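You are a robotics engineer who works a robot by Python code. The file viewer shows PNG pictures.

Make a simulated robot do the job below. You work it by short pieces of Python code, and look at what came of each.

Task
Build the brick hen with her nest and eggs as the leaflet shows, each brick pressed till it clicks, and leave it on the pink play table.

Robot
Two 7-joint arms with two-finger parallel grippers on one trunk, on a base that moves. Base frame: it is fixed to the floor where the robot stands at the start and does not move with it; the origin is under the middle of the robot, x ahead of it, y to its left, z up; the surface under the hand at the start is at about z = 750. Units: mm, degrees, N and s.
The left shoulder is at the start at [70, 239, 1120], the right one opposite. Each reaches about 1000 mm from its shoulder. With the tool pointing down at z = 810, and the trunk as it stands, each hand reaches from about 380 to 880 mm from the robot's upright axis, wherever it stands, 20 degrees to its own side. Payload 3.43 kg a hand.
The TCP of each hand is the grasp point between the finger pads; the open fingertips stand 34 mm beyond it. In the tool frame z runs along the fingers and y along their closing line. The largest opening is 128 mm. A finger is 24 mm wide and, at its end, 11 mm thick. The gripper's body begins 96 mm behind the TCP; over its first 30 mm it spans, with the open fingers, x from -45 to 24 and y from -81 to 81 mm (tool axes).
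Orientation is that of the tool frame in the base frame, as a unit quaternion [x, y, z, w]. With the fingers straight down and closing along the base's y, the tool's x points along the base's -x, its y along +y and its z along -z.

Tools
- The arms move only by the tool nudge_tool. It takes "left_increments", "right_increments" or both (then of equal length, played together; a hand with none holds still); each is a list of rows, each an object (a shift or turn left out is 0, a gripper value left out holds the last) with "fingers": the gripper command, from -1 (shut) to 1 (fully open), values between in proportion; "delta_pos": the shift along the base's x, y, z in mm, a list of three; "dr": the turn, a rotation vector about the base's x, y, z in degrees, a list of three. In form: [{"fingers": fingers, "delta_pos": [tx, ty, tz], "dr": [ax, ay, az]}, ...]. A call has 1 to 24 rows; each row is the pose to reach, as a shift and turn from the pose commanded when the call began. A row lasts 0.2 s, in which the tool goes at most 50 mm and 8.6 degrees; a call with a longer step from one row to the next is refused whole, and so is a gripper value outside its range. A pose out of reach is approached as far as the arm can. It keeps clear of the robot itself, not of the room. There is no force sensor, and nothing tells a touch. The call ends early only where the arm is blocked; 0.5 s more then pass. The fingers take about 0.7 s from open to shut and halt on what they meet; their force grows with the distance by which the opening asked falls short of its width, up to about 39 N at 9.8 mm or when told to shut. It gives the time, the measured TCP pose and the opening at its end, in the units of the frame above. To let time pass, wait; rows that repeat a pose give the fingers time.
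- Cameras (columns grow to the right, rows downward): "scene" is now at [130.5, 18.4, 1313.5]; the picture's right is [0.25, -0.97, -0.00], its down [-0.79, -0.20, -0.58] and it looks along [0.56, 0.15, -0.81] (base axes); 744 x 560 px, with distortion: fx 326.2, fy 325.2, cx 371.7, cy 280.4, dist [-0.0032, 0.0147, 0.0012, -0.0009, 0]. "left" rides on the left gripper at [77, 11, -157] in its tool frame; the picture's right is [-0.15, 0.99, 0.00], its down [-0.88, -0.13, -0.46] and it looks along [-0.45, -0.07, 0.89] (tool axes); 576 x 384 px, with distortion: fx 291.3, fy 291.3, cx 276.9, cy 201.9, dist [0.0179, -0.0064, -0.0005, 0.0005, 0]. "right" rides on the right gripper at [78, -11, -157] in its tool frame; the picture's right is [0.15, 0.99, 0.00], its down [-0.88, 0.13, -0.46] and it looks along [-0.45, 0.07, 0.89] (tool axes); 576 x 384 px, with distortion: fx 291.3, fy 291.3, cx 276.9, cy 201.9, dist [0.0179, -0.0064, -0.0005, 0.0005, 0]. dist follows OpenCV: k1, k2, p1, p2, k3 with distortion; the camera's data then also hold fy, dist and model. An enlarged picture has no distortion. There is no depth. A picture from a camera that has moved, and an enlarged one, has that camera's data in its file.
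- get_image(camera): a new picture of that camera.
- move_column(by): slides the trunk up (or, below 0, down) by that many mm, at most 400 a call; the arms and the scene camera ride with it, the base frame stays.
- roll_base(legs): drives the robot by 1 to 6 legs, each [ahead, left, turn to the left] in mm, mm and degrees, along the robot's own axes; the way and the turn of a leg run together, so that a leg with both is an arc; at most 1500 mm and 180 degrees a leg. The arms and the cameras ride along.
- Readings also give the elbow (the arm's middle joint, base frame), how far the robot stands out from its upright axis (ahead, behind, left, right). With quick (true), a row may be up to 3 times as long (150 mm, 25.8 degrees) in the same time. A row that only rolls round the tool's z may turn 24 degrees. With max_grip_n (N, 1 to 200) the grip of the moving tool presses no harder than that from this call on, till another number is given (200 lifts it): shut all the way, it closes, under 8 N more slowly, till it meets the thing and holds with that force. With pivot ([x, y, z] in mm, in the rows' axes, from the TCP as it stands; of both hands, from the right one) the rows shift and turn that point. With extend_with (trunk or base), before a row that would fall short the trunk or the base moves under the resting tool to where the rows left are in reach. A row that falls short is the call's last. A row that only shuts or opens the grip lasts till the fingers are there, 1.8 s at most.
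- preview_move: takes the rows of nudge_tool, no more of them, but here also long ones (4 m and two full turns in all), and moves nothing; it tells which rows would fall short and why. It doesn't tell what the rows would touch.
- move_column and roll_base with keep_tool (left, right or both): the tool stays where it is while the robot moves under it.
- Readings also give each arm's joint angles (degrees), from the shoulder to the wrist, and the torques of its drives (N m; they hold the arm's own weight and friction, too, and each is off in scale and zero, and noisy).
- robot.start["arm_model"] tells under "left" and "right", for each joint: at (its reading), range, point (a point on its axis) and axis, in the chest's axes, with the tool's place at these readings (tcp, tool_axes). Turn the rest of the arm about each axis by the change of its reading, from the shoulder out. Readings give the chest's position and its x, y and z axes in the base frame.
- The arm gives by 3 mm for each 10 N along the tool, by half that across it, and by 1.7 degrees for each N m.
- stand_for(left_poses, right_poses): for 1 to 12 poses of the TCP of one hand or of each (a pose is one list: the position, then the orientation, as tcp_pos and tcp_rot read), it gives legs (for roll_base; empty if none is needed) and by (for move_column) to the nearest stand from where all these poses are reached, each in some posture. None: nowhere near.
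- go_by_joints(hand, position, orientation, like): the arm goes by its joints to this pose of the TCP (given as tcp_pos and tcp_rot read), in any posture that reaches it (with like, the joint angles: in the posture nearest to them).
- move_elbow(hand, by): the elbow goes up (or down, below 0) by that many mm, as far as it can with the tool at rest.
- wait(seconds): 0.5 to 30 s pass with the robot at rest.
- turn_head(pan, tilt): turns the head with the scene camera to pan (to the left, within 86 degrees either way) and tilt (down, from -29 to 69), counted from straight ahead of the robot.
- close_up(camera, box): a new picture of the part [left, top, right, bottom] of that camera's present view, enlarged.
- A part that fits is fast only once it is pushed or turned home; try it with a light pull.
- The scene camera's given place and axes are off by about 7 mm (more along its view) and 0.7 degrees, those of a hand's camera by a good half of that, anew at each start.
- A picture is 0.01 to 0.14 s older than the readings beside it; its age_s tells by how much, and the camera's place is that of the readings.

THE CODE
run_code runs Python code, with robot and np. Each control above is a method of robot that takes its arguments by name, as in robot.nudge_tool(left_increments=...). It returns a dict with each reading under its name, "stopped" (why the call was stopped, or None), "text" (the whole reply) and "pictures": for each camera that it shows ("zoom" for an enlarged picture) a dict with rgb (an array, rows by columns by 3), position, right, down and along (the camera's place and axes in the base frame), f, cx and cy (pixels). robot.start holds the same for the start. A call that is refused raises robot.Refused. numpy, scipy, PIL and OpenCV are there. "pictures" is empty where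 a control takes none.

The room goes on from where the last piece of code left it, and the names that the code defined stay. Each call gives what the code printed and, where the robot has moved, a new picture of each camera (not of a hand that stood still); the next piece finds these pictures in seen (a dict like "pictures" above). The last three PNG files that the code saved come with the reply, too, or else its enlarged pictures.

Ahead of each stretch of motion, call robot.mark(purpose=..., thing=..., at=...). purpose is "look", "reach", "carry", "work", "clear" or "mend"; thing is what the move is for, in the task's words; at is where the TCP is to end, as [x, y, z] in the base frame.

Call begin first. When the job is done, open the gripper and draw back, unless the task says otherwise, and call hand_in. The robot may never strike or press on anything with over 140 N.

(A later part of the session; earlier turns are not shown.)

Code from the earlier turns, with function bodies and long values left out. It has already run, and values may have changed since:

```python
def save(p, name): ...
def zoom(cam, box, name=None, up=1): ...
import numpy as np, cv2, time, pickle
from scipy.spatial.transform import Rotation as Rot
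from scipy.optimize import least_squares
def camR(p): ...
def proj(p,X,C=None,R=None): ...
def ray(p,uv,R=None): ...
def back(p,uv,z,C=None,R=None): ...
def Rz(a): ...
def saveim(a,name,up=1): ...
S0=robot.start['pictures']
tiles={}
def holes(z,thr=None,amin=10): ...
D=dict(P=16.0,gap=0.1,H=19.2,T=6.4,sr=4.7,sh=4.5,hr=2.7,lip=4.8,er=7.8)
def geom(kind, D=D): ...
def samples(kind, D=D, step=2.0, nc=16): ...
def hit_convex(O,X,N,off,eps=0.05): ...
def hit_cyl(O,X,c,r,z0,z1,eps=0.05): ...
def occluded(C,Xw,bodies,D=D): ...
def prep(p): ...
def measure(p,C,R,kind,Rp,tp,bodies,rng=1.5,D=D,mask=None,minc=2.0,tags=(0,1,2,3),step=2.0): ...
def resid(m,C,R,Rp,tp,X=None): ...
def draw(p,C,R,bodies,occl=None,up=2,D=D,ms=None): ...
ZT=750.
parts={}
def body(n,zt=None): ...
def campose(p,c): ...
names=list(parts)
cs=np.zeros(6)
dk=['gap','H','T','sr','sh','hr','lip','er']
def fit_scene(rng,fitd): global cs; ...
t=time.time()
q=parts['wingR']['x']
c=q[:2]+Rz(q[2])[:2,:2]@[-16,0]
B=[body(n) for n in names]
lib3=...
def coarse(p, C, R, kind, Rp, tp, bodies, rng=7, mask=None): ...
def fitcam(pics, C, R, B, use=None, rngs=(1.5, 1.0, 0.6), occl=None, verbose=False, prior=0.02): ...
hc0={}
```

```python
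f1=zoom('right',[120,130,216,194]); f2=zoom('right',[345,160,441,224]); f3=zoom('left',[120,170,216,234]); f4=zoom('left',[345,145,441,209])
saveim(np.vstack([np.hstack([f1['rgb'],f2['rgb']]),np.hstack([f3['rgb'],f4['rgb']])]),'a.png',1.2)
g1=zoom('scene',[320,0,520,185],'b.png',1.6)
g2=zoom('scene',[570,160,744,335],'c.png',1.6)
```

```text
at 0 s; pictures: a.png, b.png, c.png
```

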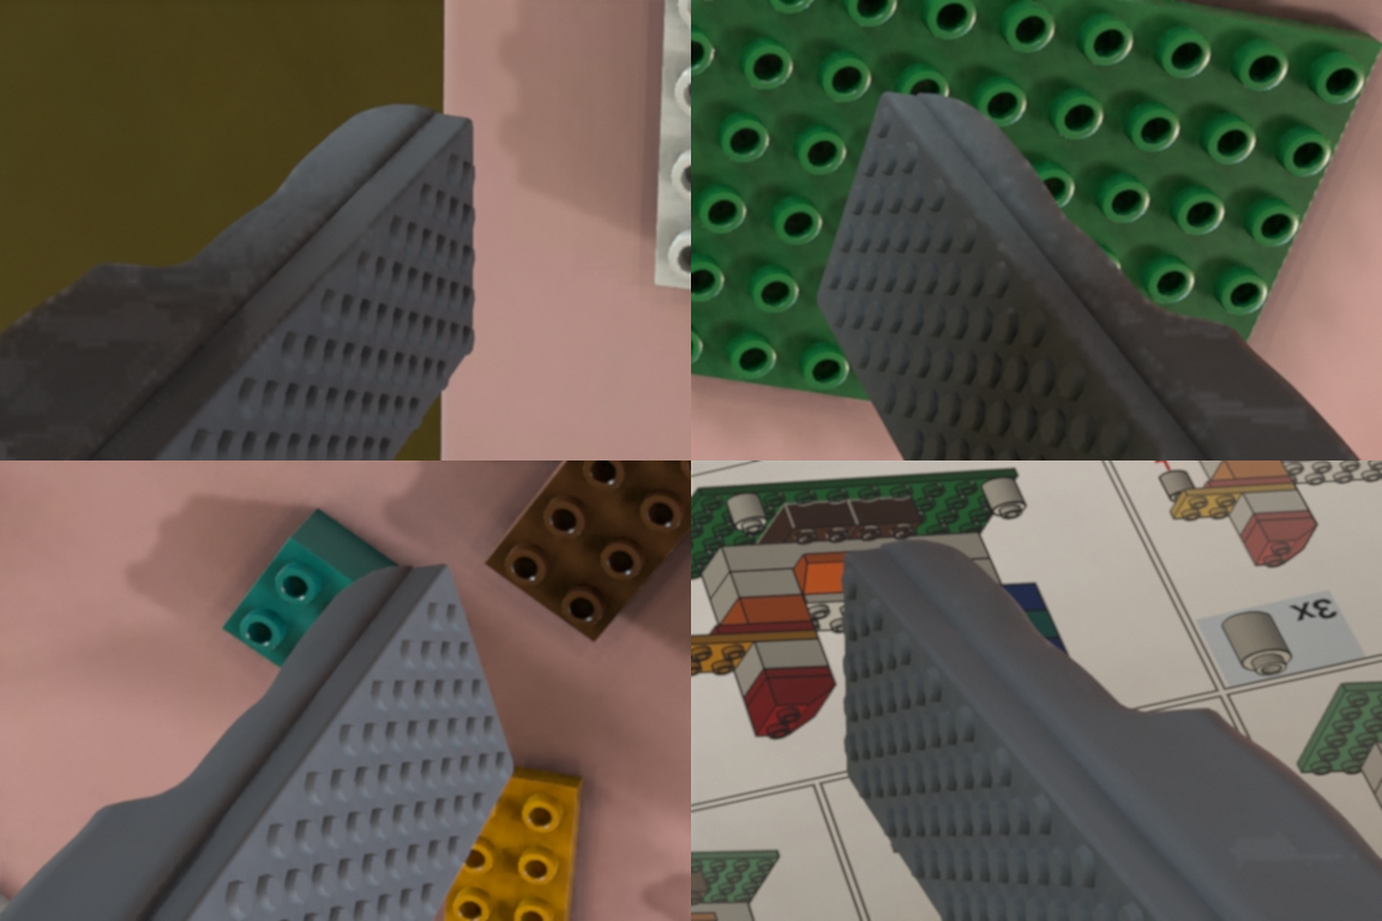

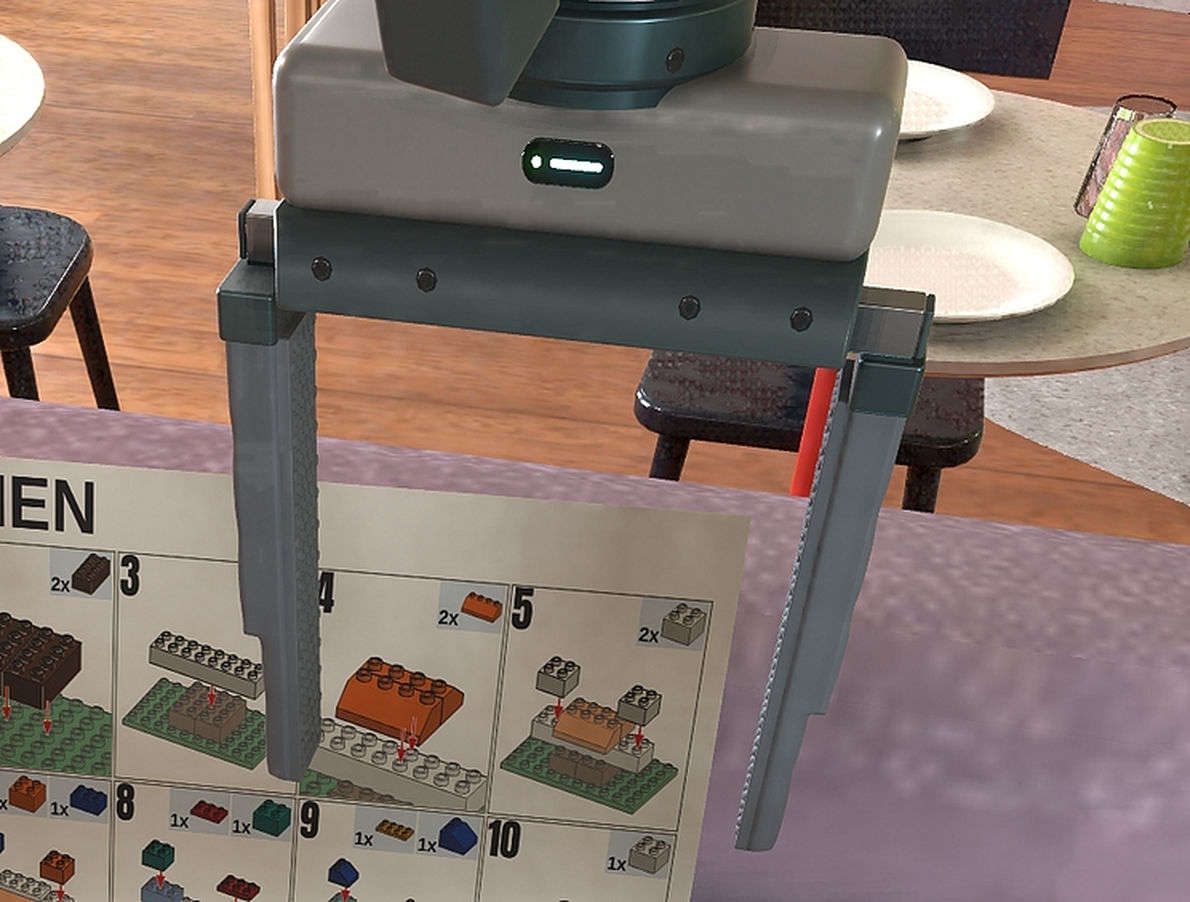

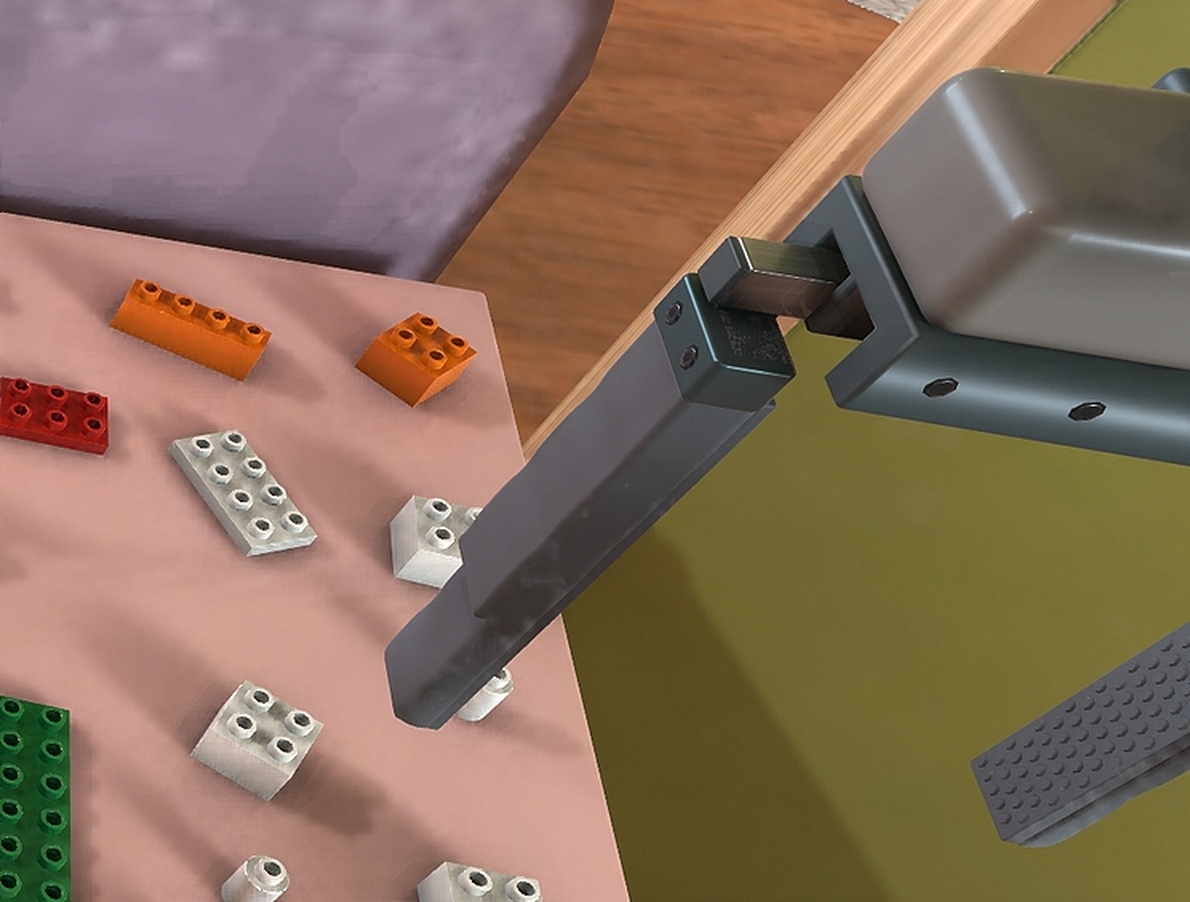

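```python
def toolpose(r,h):
    return np.array(r[h+'_tcp_pos'],float),Rot.from_quat(r[h+'_tcp_rot']).as_matrix()
st=robot.start
pad={'right':[(f1,(472,118),1,-1),(f1,(472,350),-1,-1),(f2,(883-691.2,94),1,1),(f2,(818-691.2,298),-1,1)],
     'left':[(f3,(444,564-460.8),1,-1),(f3,(513,762-460.8),-1,-1),(f4,(843-691.2,553-460.8),1,1),(f4,(846-691.2,765-460.8),-1,1)]}
MOUNT={}
for h in pad:
    t,Rt=toolpose(st,h); p=S0[h]
    MOUNT[h]=((np.array(p['position'])-t)@Rt,Rt.T@camR(p))
    for z,u,sx,sy in pad[h]:
        u=(np.array(u)+.5)/1.2-.5; d=ray(z,u)[0]@Rt; c=MOUNT[h][0]
        print(h,sx,sy,(c+d*(34-c[2])/d[2]).round(2))
    print(MOUNT[h])
def rv(v): return Rot.from_rotvec(np.radians(v)).as_matrix()
def lg(R): return np.degrees(Rot.from_matrix(R).as_rotvec())
PIV=np.array([508,-115,750.])
def f(x):
    Rw=rv([0,0,x[3]]); out=[]
    for k,h in enumerate(('left','right')):
        t,Rt=toolpose(st,h); C,R=hc0[h]; C=(C-PIV)@Rw.T+PIV+x[:3]; R=Rw@R
        e=x[4+6*k:10+6*k]; c=MOUNT[h][0]+e[:3]; r=rv(e[3:])@MOUNT[h][1]
        out+= [((C-t)@Rt-c)/0.5, lg(Rt.T@R@r.T)/0.08, e[:3]/2.5, e[3:]/0.3]
        for z,u,sx,sy in pad[h]:
            u=(np.array(u)+.5)/1.2-.5
            out.append((proj(z,np.array([sx*x[16],sy*(64+x[17]),34]),c,r)[0]-u)/2.0)
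    C,R=campose(S0['scene'],cs); C=(C-PIV)@Rw.T+PIV+x[:3]
    out+=[(C-S0['scene']['position'])/4.5,lg(Rw@R@camR(S0['scene']).T)/0.45,[x[17]/0.4]]
    return np.concatenate(out)
s=least_squares(f,np.r_[np.zeros(16),12,0]); print(s.x.round(2)); print(s.fun.round(1))
print(np.sqrt(np.diag(np.linalg.inv(s.jac.T@s.jac))).round(2))
X0=s.x.copy()
```

```text
right 1 -1 [ 13.87 -63.42  34.  ]
right -1 -1 [ -9.63 -63.26  34.  ]
right 1 1 [13.83 64.65 34.  ]
right -1 1 [-8.63 64.65 34.  ]
(array([  78.38942253,  -11.44402287, -156.1665546 ]), array([[ 1.47997387e-01, -8.79540608e-01, -4.52222393e-01],
       [ 9.88987629e-01,  1.31847184e-01,  6.72293826e-02],
       [ 4.93277062e-04, -4.57192125e-01,  8.89367819e-01]]))
left 1 -1 [  3.87 -67.92  34.  ]
left -1 -1 [-19.   -67.37  34.  ]
left 1 1 [ 4.73 62.65 34.  ]
left -1 1 [-17.67  62.8   34.  ]
(array([  77.5       ,   11.08437752, -157.82248438]), array([[-0.14424004, -0.88010916, -0.45233028],
       [ 0.98953879, -0.12957839, -0.06342265],
       [-0.00279338, -0.45674645,  0.88959254]]))
[ 3.07  0.93 -2.42 -0.43  4.52  2.87  2.26  0.    0.35  0.4   0.   -0.95
  0.24 -0.08 -0.63  0.06 11.37  0.22]
[-0.9  1.3 -0.1 -0.4 -0.3 -0.5  1.8  1.1  0.9  0.   1.2  1.3  0.6 -1.1
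 -0.9  0.1 -0.3 -1.2 -0.1  1.7  1.  -1.4  0.1  1.1 -0.1 -0.3  0.  -0.4
  0.1 -0.3 -2.1  0.2  0.3  1.5  0.  -2.3  0.3  0.5 -0.1  0.7  0.9  0.8
  0.  -0.4 -1.5 -1.   0.6]
[0.56 0.42 1.   0.07 0.49 0.31 0.96 0.07 0.07 0.08 0.48 0.32 0.96 0.07
 0.07 0.08 0.11 0.31]
at 0 s; pictures: none, as the robot has not moved
```

```python
Rw=rv([0,0,X0[3]])
def toW(P): return (P-PIV)@Rw.T+PIV+X0[:3]
for n in names:
    q=parts[n]['x']; c=toW(np.array([q[0],q[1],750.])); parts[n]['x']=np.array([c[0],c[1],q[2]+X0[3]])
ZT=750+X0[2]
C,R=campose(S0['scene'],cs); SC0=(toW(C),Rw@R)
SCD=((SC0[0]-S0['scene']['position'])@camR(S0['scene']),camR(S0['scene']).T@SC0[1])   # scene correction in its own frame
HE={h:(MOUNT[h][0]+X0[4+6*k:7+6*k],rv(X0[7+6*k:10+6*k])@MOUNT[h][1]) for k,h in enumerate(('left','right'))}
for n in names: print(n,parts[n]['x'].round(1))
p=S0['scene']
bl,br=back(p,[(251,234),(430,255)],ZT+3,*SC0); print('leaflet bottom',bl.round(),br.round())
e=(br-bl)/np.linalg.norm(br-bl)
for b,u in ((bl,(240,89)),(br,(451,103))):
    d=ray(p,u,SC0[1])[0]; t=((b-SC0[0])@e)/(d@e); print('top',(SC0[0]+t*d).round())
print('table',back(p,[(63,283),(186,148),(607,216),(660,431)],ZT,*SC0).round())
# leaflet edge triangulated with the left hand camera
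pl=S0['left']; t,Rt=toolpose(st,'left'); CL,RL=t+Rt@HE['left'][0],Rt@HE['left'][1]
print('from left cam',back(pl,[(247,167),(506,106)],ZT+3,CL,RL).round())
n1=np.cross(ray(p,(430,255),SC0[1])[0],ray(p,(451,103),SC0[1])[0]); n2=np.cross(ray(pl,(247,167),RL)[0],ray(pl,(257,298),RL)[0])
d=np.cross(n1,n2); d/=np.linalg.norm(d); print('edge dir',d)
```

```text
green [ 523.1 -117.9  -91.3]
brownA [ 417.6 -103.9  -93.8]
brownB [635.7 -55.2 -49.8]
long [ 4.605e+02 -3.420e+02  4.000e-01]
wingL [450.8 279.2 -11.3]
wingR [ 811.2 -261.5  -21.4]
whiteL [544.3 100.9 -91.5]
whiteM [ 570.  -268.2 -117.7]
whiteR [ 693.5 -355.   -93.9]
wplate [ 710.3 -276.9   26.5]
orange [ 809.2 -359.6 -133.1]
blue [ 821.4 -127.2  -77.2]
red3 [ 737.1 -196.6  -91.6]
teal [ 652.9 -134.7  -50. ]
yplate [ 737.9 -114.7  -19.9]
bslope [547.3 272.4 170.4]
rslope [ 438.7 -254.1 -143.7]
red2 [450.6  91.  -92.2]
spare [469.4 161.5 -46. ]
eggA [760.2 -44.7 -31.9]
eggB [ 502.6 -261.6   -9. ]
eggC [ 616.  -356.9   10.7]
leaflet bottom [598. 433. 751.] [638.   9. 751.]
top [ 748.  447. 1012.]
top [871.  31. 979.]
table [[ 372.  750.  748.]
 [ 886.  791.  748.]
 [ 881. -406.  748.]
 [ 361. -399.  748.]]
from left cam [[634.  13. 751.]
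 [597. 429. 751.]]
edge dir [-0.35375067 -0.06624869 -0.93299066]
at 0 s; pictures: none, as the robot has not moved
```

```python
RD=Rot.from_quat([0,1,0,0]).as_matrix()
def Rtool(psi): return Rz(psi)@RD
def quat(R): return Rot.from_matrix(R).as_quat().tolist()
CMD={h:toolpose(st,h) for h in ('left','right')}
CMD={h:(CMD[h][0].copy(),RD.copy()) for h in CMD}
def pv(h,wps):
    # wps: list of (pos, psi) ; long rows, split so that turns stay under 90 deg
    rows=[];p0,R0=CMD[h]
    for pos,psi in wps:
        R=Rtool(psi) if np.isscalar(psi) else psi
        rows.append(dict(delta_pos=(np.array(pos,float)-p0).tolist(),dr=lg(R@R0.T).tolist()))
    try: return robot.preview_move(**{h+'_increments':rows})['text']
    except robot.Refused as e: return 'refused '+str(e)
for n,psi in (('brownB',-50),('brownA',-4),('long',0),('wingR',-21),('blue',-77),('orange',-43),('eggA',0)):
    q=parts[n]['x']; print(n,pv('right',[([q[0],q[1],860],psi),([q[0],q[1],786],psi)]))
print(pv('right',[([523,-118,860],-91),([523,-118,790],-91),([523,-170,920],-91),([523,-118,860],-181)]))
print(pv('right',[([523,-118,860],45),([523,-118,860],89)]))
P=lambda n,psi,z=786:[parts[n]['x'][0],parts[n]['x'][1],z]+quat(Rtool(psi))
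r=robot.stand_for(right_poses=[P('brownA',-4),P('blue',-77),P('blue',-77,850),P('orange',-43),P('wingR',-21),P('rslope',-144),[523,-170,940]+quat(Rtool(-91))],left_poses=[P('red2',0),P('wingL',-11)])
print(r['text'])
```

```text
brownB every row is in reach
brownA every row is in reach
long every row is in reach
wingR every row is in reach
blue every row is in reach
orange every row is in reach
eggA every row is in reach
right hand would fall short: row 4 (row 4: joint 7 at its end (1 is at the shoulder); short by 31.0 mm and 105.0 degrees; another posture of the arm reaches the last pose; with extend_with the robot looks for a place from which the rows are in reach)
right hand would fall short: row 2 (row 2: joint 7 at its end (1 is at the shoulder); short by 0.0 mm and 13.0 degrees; another posture of the arm reaches the last pose; with extend_with the robot looks for a place from which the rows are in reach)
legs: [[150.0, 0.0, 0.0], [0.0, 0.0, 15.0]]
by: -400.0
at 0 s; pictures: scene
```

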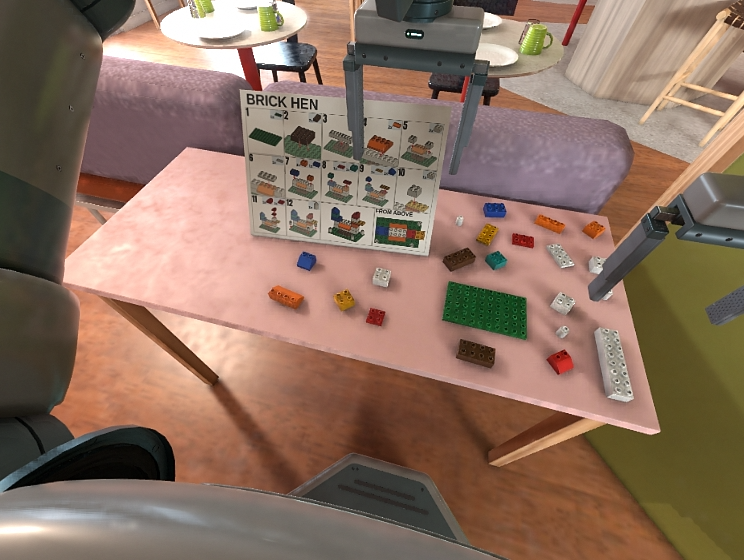

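```python
for n,psi in (('blue',-77),('orange',-43),('wingR',-21)):
    q=parts[n]['x']
    for dx in (8,20,40):
        print(n,dx,pv('right',[([q[0]+dx,q[1],860],psi),([q[0]+dx,q[1],786],psi)])[:220])
for n,psi in (('brownA',-4),('rslope',-54)):
    q=parts[n]['x']
    for dx in (-30,-60,-90):
        print(n,dx,pv('right',[([q[0]+dx,q[1],860],psi),([q[0]+dx,q[1],786],psi)])[:220])
for z in (940,980,1020):
  for dx in (0,-50):
    print(z,dx,pv('right',[([523+dx,-166,z],-91)])[:200]); print(z,dx,pv('left',[([523+dx,-166,z],89)])[:200])
```

```text
blue 8 right hand would fall short: row 2 (row 2: the arm is stretched; short by 12.0 mm and 0.0 degrees; the last pose is in reach with the trunk moved by -50.0 mm; with extend_with the robot looks for a place from which the r
blue 20 right hand would fall short: row 1, 2 (row 1: the arm is stretched; short by 13.0 mm and 2.0 degrees; no clear posture reaches the last pose from here; it does with the base 100.0 mm ahead and 0.0 to the left; it does wi
blue 40 right hand would fall short: row 1, 2 (row 1: the arm is stretched; short by 31.0 mm and 5.0 degrees; no clear posture reaches the last pose from here; it does with the base 100.0 mm ahead and 0.0 to the left; it does wi
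orange 8 every row is in reach
orange 20 right hand would fall short: row 2 (row 2: the arm is stretched; short by 25.0 mm and 0.0 degrees; the last pose is in reach with the trunk moved by -50.0 mm; with extend_with the robot looks for a place from which the r
orange 40 right hand would fall short: row 1, 2 (row 1: the arm is stretched; short by 22.0 mm and 2.0 degrees; no clear posture reaches the last pose from here; it does with the base 100.0 mm ahead and 0.0 to the left; it does wi
wingR 8 every row is in reach
wingR 20 every row is in reach
wingR 40 right hand would fall short: row 1, 2 (row 1: the arm is stretched; short by 14.0 mm and 1.0 degrees; no clear posture reaches the last pose from here; it does with the base 100.0 mm ahead and 0.0 to the left; it does wi
brownA -30 every row is in reach
brownA -60 every row is in reach
brownA -90 right hand would fall short: row 1, 2 (row 1: joint 4 at its end (1 is at the shoulder); short by 92.0 mm and 2.0 degrees; the last pose is in reach with the trunk moved by 50.0 mm; with extend_with the robot looks for a
rslope -30 every row is in reach
rslope -60 right hand would fall short: row 1 (row 1: joint 4 at its end (1 is at the shoulder); short by 8.0 mm and 3.0 degrees; another posture of the arm reaches the last pose; with extend_with the robot looks for a place from w
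rslope -90 right hand would fall short: row 1, 2 (row 1: joint 4 at its end (1 is at the shoulder); short by 58.0 mm and 18.0 degrees; the last pose is in reach with the trunk moved by 50.0 mm; with extend_with the robot looks for 
940 0 every row is in reach
940 0 every row is in reach
940 -50 every row is in reach
940 -50 every row is in reach
980 0 every row is in reach
980 0 every row is in reach
980 -50 every row is in reach
980 -50 left hand would fall short: row 1 (row 1: the arm would meet the other arm; short by 9.0 mm and 3.0 degrees; the last pose is in reach with the trunk moved by 50.0 mm; with extend_with the robot looks
1020 0 every row is in reach
1020 0 every row is in reach
1020 -50 every row is in reach
1020 -50 left hand would fall short: row 1 (row 1: the arm would meet the other arm; short by 30.0 mm and 10.0 degrees; the last pose is in reach with the trunk moved by 50.0 mm; with extend_with the robot loo
at 0 s; pictures: scene
```

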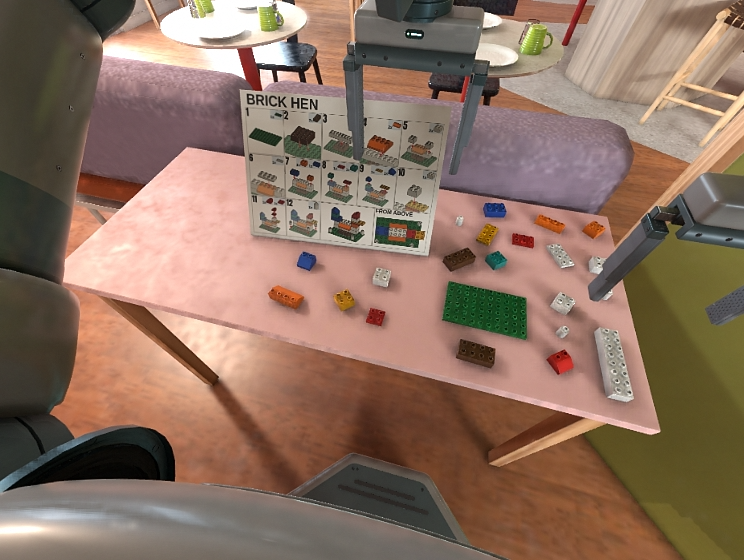

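```python
lib4=r'''
HANDS=('left','right')
LAST={}
def Rcmd(c): return rv(c['tilt'])@Rtool(c['psi'])
def fcmd(op): return float(np.clip(op/64.-1,-1,1))
def smooth(u): u=np.clip(u,0,1); return u*u*(3-2*u)
def curve(pts,rad=40):
    pts=[np.array(p,float) for p in pts]
    q=[pts[0]]
    for p in pts[1:]:
        if np.linalg.norm(p-q[-1])>1e-6: q.append(p)
    pts=q
    if len(pts)==1: return np.array([pts[0]]*400),np.zeros(400)
    out=[pts[0]]
    for k in range(1,len(pts)-1):
        a,b,c=pts[k-1],pts[k],pts[k+1]; la,lc=np.linalg.norm(a-b),np.linalg.norm(c-b)
        rr=rad[k-1] if np.ndim(rad) else rad
        p=b+(a-b)/la*min(rr,la*0.5); q=b+(c-b)/lc*min(rr,lc*0.5)
        for t in np.linspace(0,1,20): out.append((1-t)**2*p+2*t*(1-t)*b+t*t*q)
    out.append(pts[-1]); out=np.array(out)
    s=np.r_[0,np.cumsum(np.linalg.norm(np.diff(out,axis=0),axis=1))]
    ss=np.linspace(0,s[-1],400)
    return np.stack([np.interp(ss,s,out[:,k]) for k in range(3)],1),ss
def plan(h,wps,psi=None,op=None,tilt=None,v=42,w=8.2,rad=40,turn=(20,15),opn=(20,15),v0=12,v1=8,acc=12):
    c=CM[h]; P,s=curve([c['pos']]+list(wps),rad); L=s[-1]
    psi=c['psi'] if psi is None else psi; tilt=c['tilt'] if tilt is None else np.array(tilt,float)
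    def ramp(ab):
        if L<ab[0]+ab[1]+5: return np.linspace(0,1,400)
        u=np.clip((s-ab[0])/(L-ab[0]-ab[1]),0,1); return 0.5*u+0.5*smooth(u)
    u=ramp(turn); PS=c['psi']+(psi-c['psi'])*u; TL=c['tilt']+(tilt-c['tilt'])*u[:,None]
    OP=np.full(400,c['op']) if op is None else c['op']+(op-c['op'])*ramp(opn)
    vl=np.minimum(v,np.minimum(np.sqrt(v0**2+2*acc*s),np.sqrt(v1**2+2*acc*(L-s))))
    dt=np.maximum(np.diff(s)/vl[1:],np.sqrt(np.diff(PS)**2+(np.diff(TL,axis=0)**2).sum(1))/w)+1e-9
    T=np.r_[0,np.cumsum(dt)]; n=max(1,int(np.ceil(T[-1]-1e-3))); tt=np.linspace(0,T[-1],n+1)[1:]
    I=lambda A: np.interp(tt,T,A)
    return [dict(pos=np.array(p),psi=a,tilt=np.array(t),op=o) for p,a,t,o in zip(zip(*[I(P[:,k]) for k in range(3)]),I(PS),zip(*[I(TL[:,k]) for k in range(3)]),I(OP))]
def torows(h,pl):
    c=CM[h]; R0=Rcmd(c)
    return [dict(delta_pos=[float(x) for x in q['pos']-c['pos']],dr=[float(x) for x in lg(Rcmd(q)@R0.T)],fingers=fcmd(q['op'])) for q in pl]
def stretch(pl,n):
    return pl+[pl[-1]]*(n-len(pl))
LOG=[]
def run(quiet=False,kw=None,**pls):
    global LAST
    n=max(len(p) for p in pls.values())
    r=robot.nudge_tool(**{h+'_increments':torows(h,stretch(p,n)) for h,p in pls.items()},**(kw or {}))
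    LAST=r
    for h,p in pls.items():
        CM[h]=dict(p[-1]); t,R=toolpose(r,h)
        LOG.append((h,dict(CM[h]),t,R,r[h+'_opening'],r['clock']))
        if not quiet: print(h,'rows',n,'cmd',CM[h]['pos'].round(1),round(CM[h]['psi'],1),'read-cmd',(t-CM[h]['pos']).round(1),lg(R@Rcmd(CM[h]).T).round(2),'open',r[h+'_opening'],'t',r['clock'])
    if r['stopped']: print('STOPPED',r['stopped'],r['text']); raise RuntimeError('stopped')
    return r
def prev(**pls):
    n=max(len(p) for p in pls.values())
    return robot.preview_move(**{h+'_increments':torows(h,stretch(p,n)) for h,p in pls.items()})['text']
def boxbody(lo,hi,R,t):
    return (('cvx',np.r_[np.eye(3),-np.eye(3)],np.r_[hi,-np.array(lo,float)]),R,t)
def handbodies(t,R,op,m=1.0):
    B=[]
    for sg in (1,-1):
        for z0,z1,th,w in ((-100,34+m,12,12),(-100,4,18,14)):
            y=sorted([sg*(op/2-0.3*m),sg*(op/2+th+m)])
            B.append(boxbody([-w-m,y[0],z0],[w+m,y[1],z1],R,t))
    B.append(boxbody([-47,-83,-150],[27,83,-93],R,t))
    return B
def camread(h,p):
    # calibrated camera pose from the pose that came with the picture
    Rt=camR(p)@MOUNT[h][1].T; t=np.array(p['position'])-Rt@MOUNT[h][0]
    return t+Rt@HE[h][0],Rt@HE[h][1]
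def cam2tool(h,C,R):
    Rt=R@HE[h][1].T; return C-Rt@HE[h][0],Rt
def yawof(Rt): 
    y=Rt[:,1]; return np.degrees(np.arctan2(-y[0],y[1]))
def wrap(a): return (a+180)%360-180
def zoomat(cam,X,C,R,margin=6,minw=None):
    p=S0[cam]; uv=proj(p,np.atleast_2d(X),C,R); H,W=p['rgb'].shape[:2]
    lo=uv.min(0)-margin; hi=uv.max(0)+margin; c=(lo+hi)/2
    w=min(W,max(hi[0]-lo[0],(hi[1]-lo[1])*W/H,minw or W/6)); hh=w*H/W
    c=np.clip(c,[w/2,hh/2],[W-w/2,H-hh/2])
    return robot.close_up(camera=cam,box=[float(np.clip(x,0,m)) for x,m in zip((c[0]-w/2,c[1]-hh/2,c[0]+w/2,c[1]+hh/2),(W,H,W,H))])['pictures']['zoom']
def corners(b):
    k,R,t=b; g=geom(k)
    return np.array([[sx*k[1]*8,sy*k[2]*8,z] for sx in (1,-1) for sy in (1,-1) for z in (0,g['h']+4)])@R.T+t
def scenecam(p):
    R=camR(p); return np.array(p['position'])+R@SCD[0],R@SCD[1]
'''
open('lib4.py','w').write(lib4); exec(lib4)
CM={h:dict(pos=toolpose(st,h)[0],psi=0.,tilt=np.zeros(3),op=128.) for h in HANDS}
robot.mark(purpose='reach',thing='brown brick of the nest',at=[636,-55,790])
r=robot.roll_base(legs=[[30,0,0]]); LAST=r
print(r['text'])
```

```text
clock: 1.6
left_tcp_pos: [582.8, 76.1, 1068.8]
left_tcp_rot: [0.0, 1.0, 0.0, 0.0]
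left_opening: 128.0
left_joint angles: [108.5, 25.5, -86.0, 101.6, -71.2, 98.1, -101.9]
left_joint torques: [21.56, -0.09, 9.88, -4.05, -0.16, -0.29, -0.34]
left_elbow: [479.1, 397.1, 1250.2]
right_tcp_pos: [471.9, -276.8, 988.7]
right_tcp_rot: [0.001, 1.0, 0.001, -0.001]
right_opening: 127.9
right_joint angles: [77.7, 53.2, -53.7, 131.2, -77.7, 114.5, -101.8]
right_joint torques: [25.14, 4.52, 9.5, -0.78, 0.06, -0.03, 0.03]
right_elbow: [375.5, -566.0, 1080.1]
trunk travel left (down, up): [-600.0, 340.0]
robot x, y, heading: [32.5, -1.2, -0.0]
stands out: [599.0, 299.0, 460.0, 649.0]
chest position: [33.5, -1.4, 1120.2]
chest axes: [[1.0, 0.0, -0.0035], [0.0, 1.0, 0.0008], [0.0035, -0.0008, 1.0]]
head pan, tilt: [14.5, 54.1]
at 2 s; pictures: scene, right, left
```

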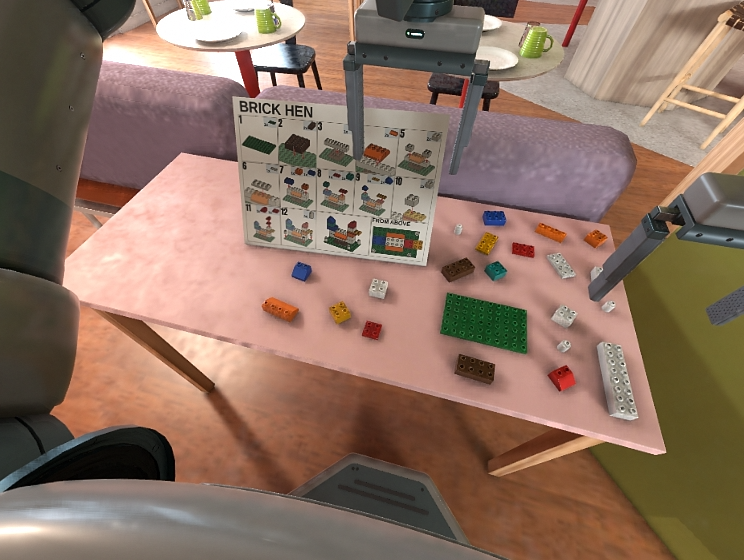

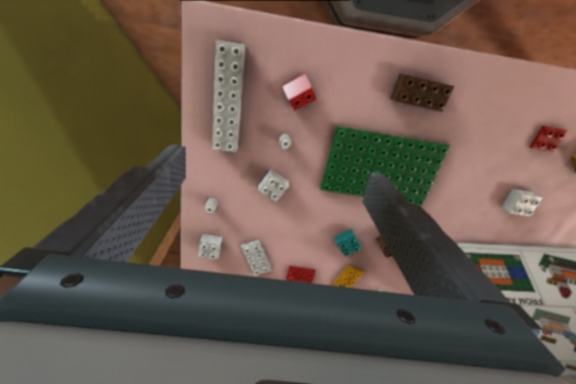

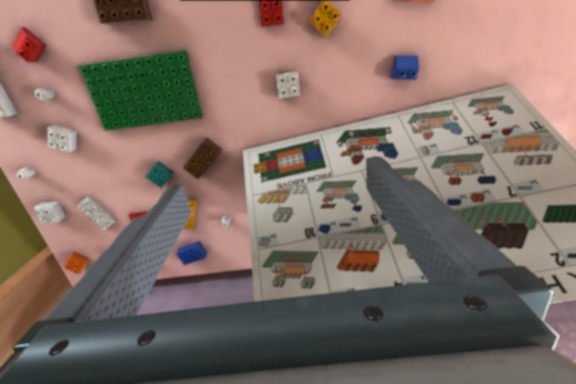

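```python
lib5=r'''
def body(n):
    q=parts[n]
    if 'pose' in q: return (q['kind'],)+q['pose']
    return (q['kind'],Rz(q['x'][2]),np.array([q['x'][0],q['x'][1],ZT]))
VIEWS=[]
HELD={'left':None,'right':None}
def static(): return [n for n in names if n not in [v['n'] for v in HELD.values() if v]]
def heldbody(h,t,R):
    v=HELD[h]; return (parts[v['n']]['kind'],R@v['R'],t+R@v['t'])
def otherhand(h):
    o='left' if h=='right' else 'right'; t,R=toolpose(LAST,o)
    return handbodies(t,R,LAST[o+'_opening'],3)
def locate(h,focus=None,use=None,wide=True,verbose=True,co=True):
    """true tool pose of hand h against the known parts"""
    t,Rt=toolpose(LAST,h); C,R=t+Rt@HE[h][0],Rt@HE[h][1]; op=LAST[h+'_opening']
    pics=[]
    if focus is not None:
        for F in focus: pics.append(zoomat(h,F,C,R))
    if wide: pics+= [zoom(h,[60,0,300,160]),zoom(h,[260,0,500,160]),zoom(h,[60,110,300,270]),zoom(h,[260,110,500,270])] if wide==2 else [zoom(h,[80,0,480,267])]
    C,R=camread(h,pics[0]); tr,Rr=cam2tool(h,C,R)
    ns=static(); B=[body(n) for n in ns]
    def occ(C,R):
        t,Rt=cam2tool(h,C,R); O=B+handbodies(t,Rt,op)+otherhand(h)
        if HELD[h]: 
            k,r,p=heldbody(h,t,Rt); g=geom(k)
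            O=O+[boxbody([-k[1]*8-1,-k[2]*8-1,-1],[k[1]*8+1,k[2]*8+1,g['h']+5],r,p)]
        return O
    ui=None if use is None else [ns.index(n) for n in use]
    C,R,M=fitcam(pics,C,R,B,use=ui,rngs=(2.5,1.5) if co else (1.5,),occl=occ(C,R),prior=0.1)
    C,R,M=fitcam(pics,C,R,B,use=ui,rngs=(1.0,0.6),occl=occ(C,R),prior=0.1)
    t,Rt=cam2tool(h,C,R)
    res=np.concatenate([resid(m,C,R,m['b'][1],m['b'][2]) for m in M])
    V=dict(h=h,pics=pics,C=C,R=R,t=t,Rt=Rt,tr=tr,Rr=Rr,op=op,ns=ns,B=B,O=occ(C,R),cmd=dict(CM[h]),read=toolpose(LAST,h))
    VIEWS.append(V)
    if verbose: print(h,'true',t.round(2),'yaw',round(yawof(Rt),2),'| true-read',(t-tr).round(2),lg(Rt@Rr.T).round(2),'| true-cmd',(t-CM[h]['pos']).round(2),lg(Rt@Rcmd(CM[h]).T).round(2),'n',len(res),'med',np.median(abs(res)).round(3))
    return V
def fitpart(V,n,dof='xyr',rngs=(1.5,1.0,0.6),pose=None,pics=None,occl=None,prior=0.05):
    """refit one part in a located view; returns (R,t), change"""
    k,Rp,tp=body(n)
    if pose is not None: Rp,tp=pose
    R0,t0=Rp,tp; C,R=V['C'],V['R']
    O=[b for b,m in zip(V['B'],V['ns']) if m!=n]+[b for b in V['O'] if b[0][0]=='cvx'] if occl is None else occl
    sel={'xyr':[0,1,5],'xyzr':[0,1,2,5],'all':[0,1,2,3,4,5],'z':[2]}[dof]
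    x=np.zeros(len(sel))
    def un(x):
        v=np.zeros(6); v[sel]=x; return rv(v[3:])@R0,t0+v[:3]
    for rng in rngs:
        Rp,tp=un(x)
        M=[measure(p,C,R,k,Rp,tp,O+[(k,Rp,tp)],rng=rng,step=1.0) for p in (pics or V['pics'])]; M=[m for m in M if m and len(m['idx'])]
        if not M: return (R0,t0),np.zeros(6),(0,9)
        s=least_squares(lambda x:np.concatenate([resid(m,C,R,*un(x)) for m in M]+[x*prior]),x,loss='cauchy',f_scale=max(.12,rng/5)); x=s.x
    v=np.zeros(6); v[sel]=x
    return un(x),v,(len(s.fun),round(float(np.median(abs(s.fun))),3))
def show(V,i=0,name='a.png',up=1.5,extra=()):
    B=V['B']+list(extra); O=B+handbodies(V['t'],V['Rt'],V['op'],0)
    saveim(draw(V['pics'][i],V['C'],V['R'],B,O,up=up),name)
'''
open('lib5.py','w').write(lib5); exec(lib5)
for h in HANDS: CM[h]['pos']=toolpose(LAST,h)[0]
t0=time.time()
for h in HANDS: V=locate(h,wide=2)
print(time.time()-t0)
def clearance(n,psi,op,g=(0,0)):
    # least plan-view gap between the fingers and the other parts
    k,Rp,tp=body(n); c=tp+Rp@np.r_[g,0]; R=Rtool(psi)
    F=np.array([[x,s*(op/2+y),0] for s in (1,-1) for x in np.linspace(-12,12,7) for y in (0,6,13)])@R.T+c
    best=(999,'')
    for m in static():
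        if m==n: continue
        k2,R2,t2=body(m); L=(F-t2)@R2
        d=np.linalg.norm(np.maximum(abs(L[:,:2])-[k2[1]*8,k2[2]*8],0),axis=1).min()
        if d<best[0]: best=(round(d,1),m)
    return best
for n in names[1:]:
    k=parts[n]['kind']; y=parts[n]['x'][2]
    print(n,round(y,1),'close along local y',clearance(n,y,k[2]*16+18),'along local x',clearance(n,y+90,k[1]*16+18))
```

```text
left true [ 584.38   76.61 1068.7 ] yaw 0.01 | true-read [1.71 0.91 0.61] [0.04 0.07 0.06] | true-cmd [ 1.58  0.51 -0.1 ] [-0.05  0.15  0.01] n 6208 med 0.269
right true [ 473.   -276.89  988.07] yaw -0.05 | true-read [-0.34  0.24  0.09] [ 0.01 -0.    0.03] | true-cmd [ 1.1  -0.09 -0.63] [ 0.13  0.13 -0.05] n 5930 med 0.203
14.64171290397644
brownA -93.8 close along local y (np.float64(19.3), 'green') along local x (np.float64(43.4), 'green')
brownB -49.8 close along local y (np.float64(26.8), 'green') along local x (np.float64(10.3), 'teal')
long 0.4 close along local y (np.float64(30.5), 'rslope') along local x (np.float64(49.2), 'whiteM')
wingL -11.3 close along local y (np.float64(43.6), 'spare') along local x (np.float64(42.0), 'bslope')
wingR -21.4 close along local y (np.float64(21.6), 'orange') along local x (np.float64(30.8), 'wplate')
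whiteL -91.5 close along local y (np.float64(39.2), 'red2') along local x (np.float64(46.7), 'spare')
whiteM -117.7 close along local y (np.float64(19.8), 'eggB') along local x (np.float64(30.9), 'green')
whiteR -93.9 close along local y (np.float64(29.4), 'eggC') along local x (np.float64(11.1), 'wplate')
wplate 26.5 close along local y (np.float64(23.9), 'red3') along local x (np.float64(21.0), 'red3')
orange -133.1 close along local y (np.float64(34.9), 'wingR') along local x (np.float64(29.1), 'wingR')
blue -77.2 close along local y (np.float64(12.3), 'yplate') along local x (np.float64(31.7), 'yplate')
red3 -91.6 close along local y (np.float64(37.0), 'wingR') along local x (np.float64(5.8), 'wplate')
teal -50.0 close along local y (np.float64(12.6), 'yplate') along local x (np.float64(10.2), 'brownB')
yplate -19.9 close along local y (np.float64(18.0), 'red3') along local x (np.float64(10.7), 'blue')
bslope 170.4 close along local y (np.float64(67.4), 'wingL') along local x (np.float64(41.6), 'wingL')
rslope -143.7 close along local y (np.float64(24.4), 'eggB') along local x (np.float64(22.5), 'eggB')
red2 -92.2 close along local y (np.float64(37.5), 'spare') along local x (np.float64(11.5), 'spare')
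spare -46.0 close along local y (np.float64(19.5), 'red2') along local x (np.float64(27.9), 'red2')
eggA -31.9 close along local y (np.float64(25.6), 'yplate') along local x (np.float64(39.4), 'yplate')
eggB -9.0 close along local y (np.float64(32.6), 'long') along local x (np.float64(11.7), 'rslope')
eggC 10.7 close along local y (np.float64(45.0), 'whiteR') along local x (np.float64(29.1), 'whiteR')
at 2 s; pictures: 098_zoom.png, 099_zoom.png, 100_zoom.png
```

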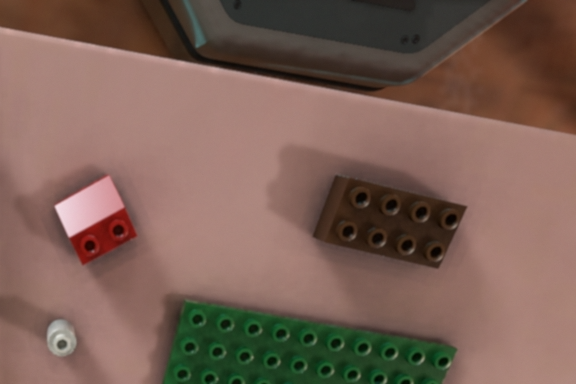

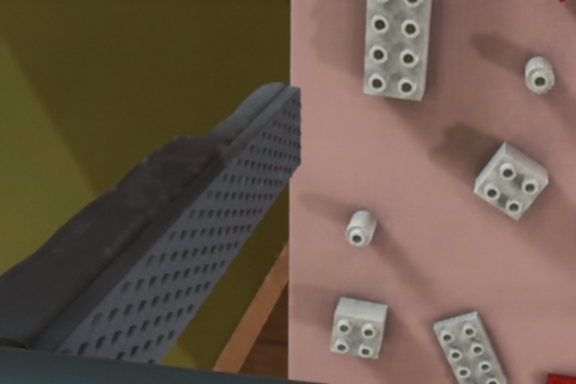

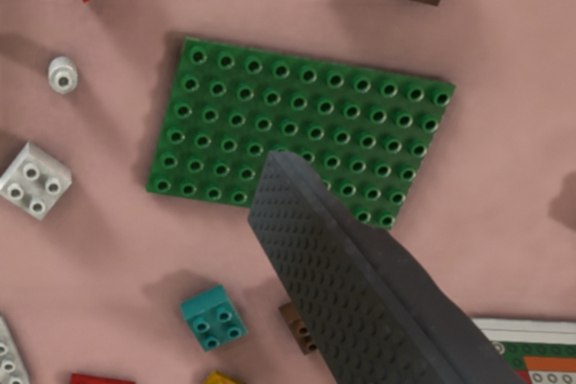

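```python
lib6=r'''
_b0=np.array([598,431,748.]);_b1=np.array([636,9,748.]);_up=np.array([0.354,0.066,0.933]);_bk=np.array([0.996,0.09,0])
LEAF=np.array([_b0+(_b1-_b0)*a+_up*b for a in np.linspace(0,1,43) for b in np.linspace(0,290,30)])
def hull(op):
    return [([-13,-op/2-18,-96],[13,op/2+18,34]),([-45,-max(66,op/2+17),-126],[24,max(66,op/2+17),-96]),([-48,-72,-165],[36,72,-120]),([30,-40,-215],[105,40,-135]),([-50,-50,-300],[50,50,-160])]
def hulldist(P,t,R,op,parts_=None):
    L=(P-t)@R
    return min(np.linalg.norm(np.maximum(np.maximum(np.array(lo)-L,L-np.array(hi)),0),axis=1).min() for i,(lo,hi) in enumerate(hull(op)) if parts_ is None or i in parts_)
def cloud(ns):
    out=[]
    for n in ns:
        k,R,t=body(n); X=samples(k,D,4.0,6)[0]; out.append(X@R.T+t)
    return np.vstack(out)
def check(h,pl,skip=()):
    P=cloud([n for n in static() if n not in skip]); out=[];dense=[]; q0=CM[h]
    for q in pl:
        for a in (0.33,0.67,1): dense.append({k:q0[k]*(1-a)+q[k]*a for k in q})
        q0=q
    dl=min(hulldist(LEAF,q['pos'],Rcmd(q),q['op']) for q in dense)
    dp=[hulldist(P,q['pos'],Rcmd(q),q['op']) for q in dense]
    s='%s: rows %d leaflet %.0f parts %.1f (row %d)'%(h,len(pl),dl,min(dp),np.argmin(dp)//3+1)
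    if HELD[h]:
        dh=[]
        for q in dense:
            k,R,t=heldbody(h,q['pos'],Rcmd(q)); L=(P-t)@R; hi=np.array([k[1]*8,k[2]*8,geom(k)['h']+4]); lo=np.array([-k[1]*8,-k[2]*8,0])
            dh.append(np.linalg.norm(np.maximum(np.maximum(lo-L,L-hi),0),axis=1).min())
        s+=' held '+str(np.round(dh[2::3]).astype(int).tolist())
    print(s,'|',prev(**{h:pl})[:300])
def grasppose(n,psi0,g=(0,0),tz=7.):
    """TCP for a grasp of part n: the part-aligned yaw nearest psi0, axis at g, fingertips tz over its bottom"""
    k,Rp,tp=body(n); yaw=np.degrees(np.arctan2(Rp[1,0],Rp[0,0]))
    psi=psi0 if k[0]=='round' else yaw+90*np.round((psi0-yaw)/90)
    return tp+Rp@np.r_[g,0]+[0,0,tz+34],psi
'''
open('lib6.py','w').write(lib6); exec(lib6)
for h,V in zip(HANDS,VIEWS[-2:]): CM[h]['pos']=V['t'].copy()
gp,psi=grasppose('brownB',-50)
gl,psl=grasppose('wingL',-11,(-3,0))
plR=plan('right',[gp+[0,0,110],gp+[0,0,35]],psi,op=52,turn=(0,25),opn=(0,30))
plL=plan('left',[gl+[10,-10,120],gl+[0,0,40]],psl,op=84,turn=(0,25),opn=(0,30))
check('right',plR); check('left',plL)
print(hulldist(LEAF,gp,Rtool(psi),52))
print(prev(left=plL,right=plR))
```

```text
right: rows 11 leaflet 30 parts 18.8 (row 11) | every row is in reach
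left: rows 11 leaflet 127 parts 23.8 (row 11) | every row is in reach
20.352048466763854
every row is in reach
at 2 s; pictures: scene
```

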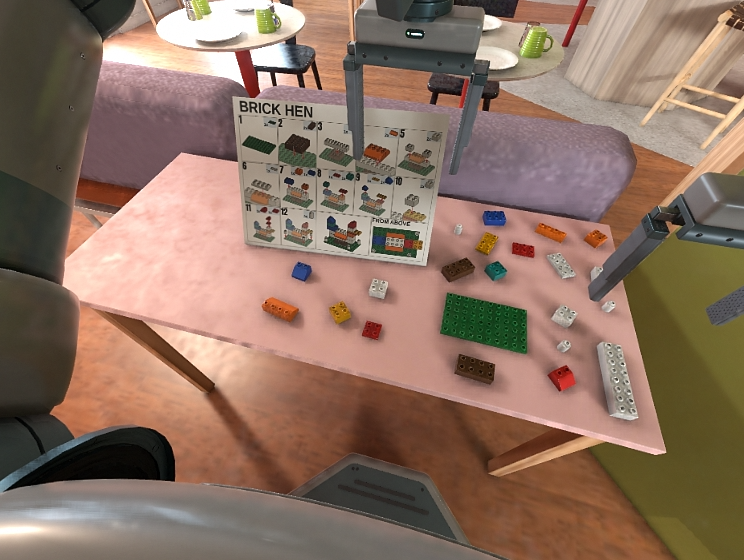

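```python
robot.mark(purpose='reach',thing='brown brick of the nest',at=gp.tolist())
r=run(left=plL,right=plR)
V=locate('right',[corners(body('brownB'))]); show(V,0,'a.png')
pose,dv,q=fitpart(V,'brownB'); print('brownB',dv.round(2),q)
VL=locate('left',[corners(body('wingL'))]); show(VL,0,'b.png')
pose,dv,q=fitpart(VL,'wingL'); print('wingL',dv.round(2),q)
```

```text
left rows 11 cmd [447.9 279.8 828.6] -11.3 read-cmd [-1.3 -1.3  0.2] [-0.34  0.03  0.18] open 84.7 t 5.2
right rows 11 cmd [635.7 -55.2 823.6] -49.8 read-cmd [-0.2  1.4  1.3] [-0.1  -0.21  0.05] open 52.1 t 5.2
right true [635.86 -53.49 824.85] yaw -49.87 | true-read [0.93 0.79 0.03] [ 0.06 -0.15  0.07] | true-cmd [0.15 1.71 1.27] [ 0.08 -0.34 -0.02] n 1779 med 0.153
brownB [-0.36  0.67  0.    0.    0.   -0.09] (55, 0.233)
left true [447.7  280.28 828.19] yaw -11.15 | true-read [1.67 1.02 1.02] [ 0.15 -0.25  0.18] | true-cmd [-0.16  0.45 -0.38] [-0.23 -0.11  0.17] n 804 med 0.106
wingL [ 0.   -0.02  0.    0.    0.    0.03] (950, 0.085)
at 5 s; pictures: scene, right, left, a.png, b.png
```

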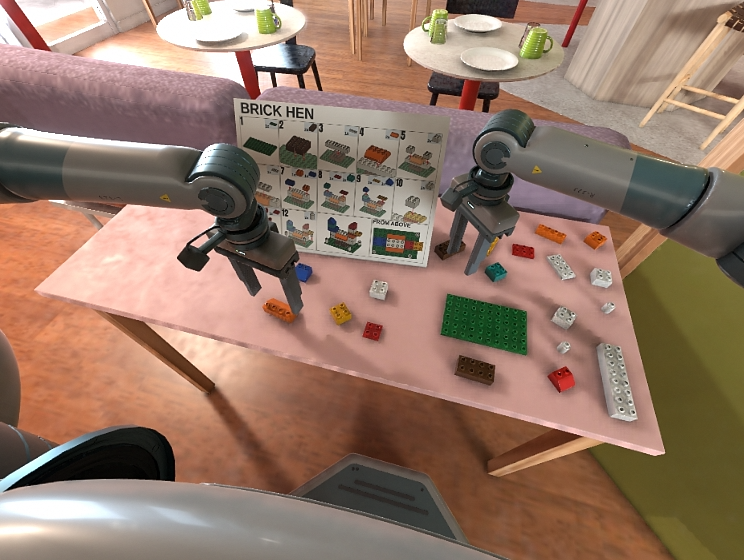

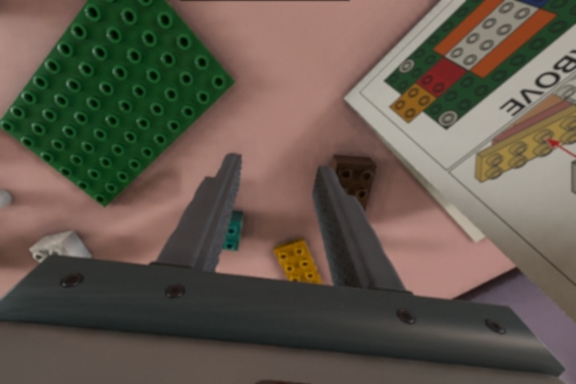

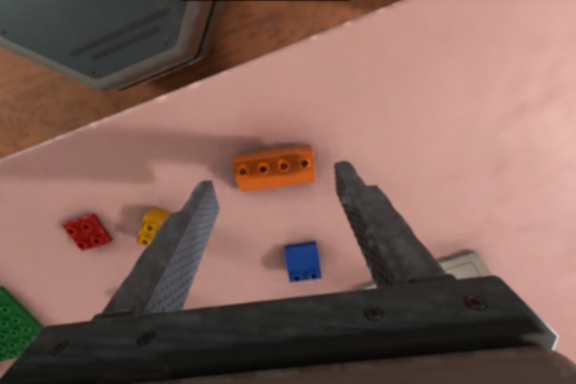

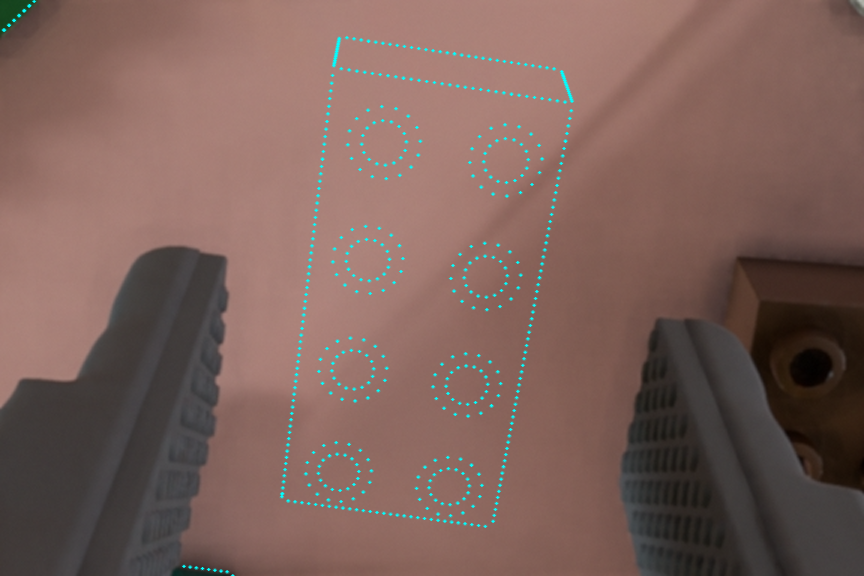

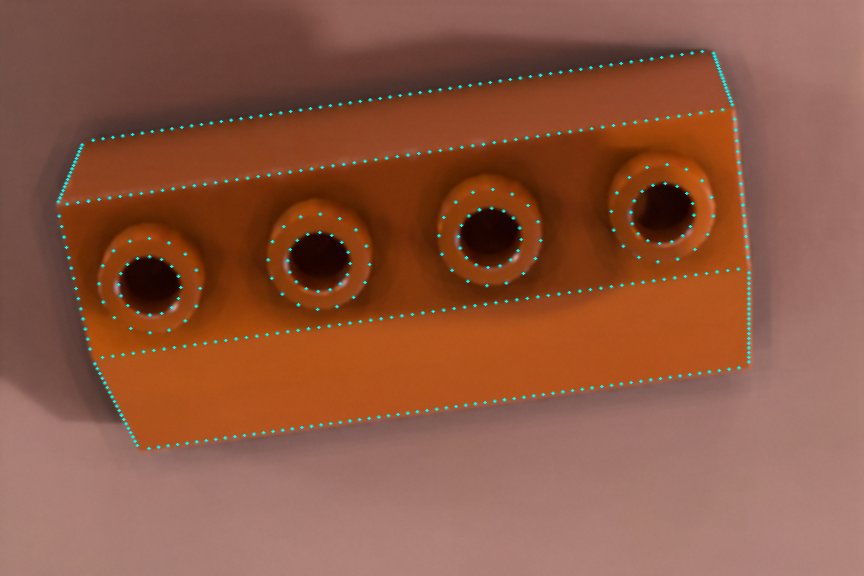

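```python
print(LAST['text'])
zs=zoom('scene',[400,205,524,298],'a.png',1.4)
zr=zoom('right',[300,130,420,210],'b.png',1.6)
```

```text
clock: 5.2
left_tcp_pos: [446.6, 278.5, 828.8]
left_tcp_rot: [0.097, 0.995, -0.003, 0.0]
left_opening: 84.7
left_joint angles: [84.8, 60.9, -95.2, 137.3, -99.0, 85.0, -114.4]
left_joint torques: [14.54, 1.78, 8.64, 0.52, 0.03, -0.11, -0.25]
left_elbow: [336.9, 596.9, 1097.1]
right_tcp_pos: [635.5, -53.8, 824.9]
right_tcp_rot: [0.421, 0.907, 0.0, 0.002]
right_opening: 52.1
right_joint angles: [79.9, 21.9, -84.8, 96.2, -99.6, 92.2, -56.5]
right_joint torques: [37.18, 1.47, 13.08, 2.17, 0.3, 0.04, 0.15]
right_elbow: [503.3, -368.7, 1051.7]
left joints allow a turn about the tool's z of: [50.0, -280.0]
right joints allow a turn about the tool's z of: [230.0, -110.0]
trunk travel left (down, up): [-600.0, 340.0]
robot x, y, heading: [32.5, -1.2, -0.0]
stands out: [669.0, 299.0, 669.0, 436.0]
chest position: [34.3, 1.6, 1123.7]
chest axes: [[1.0, 0.0, -0.004], [0.0, 1.0, -0.001], [0.004, 0.001, 1.0]]
head pan, tilt: [14.5, 54.1]
at 5 s; pictures: a.png, b.png
```

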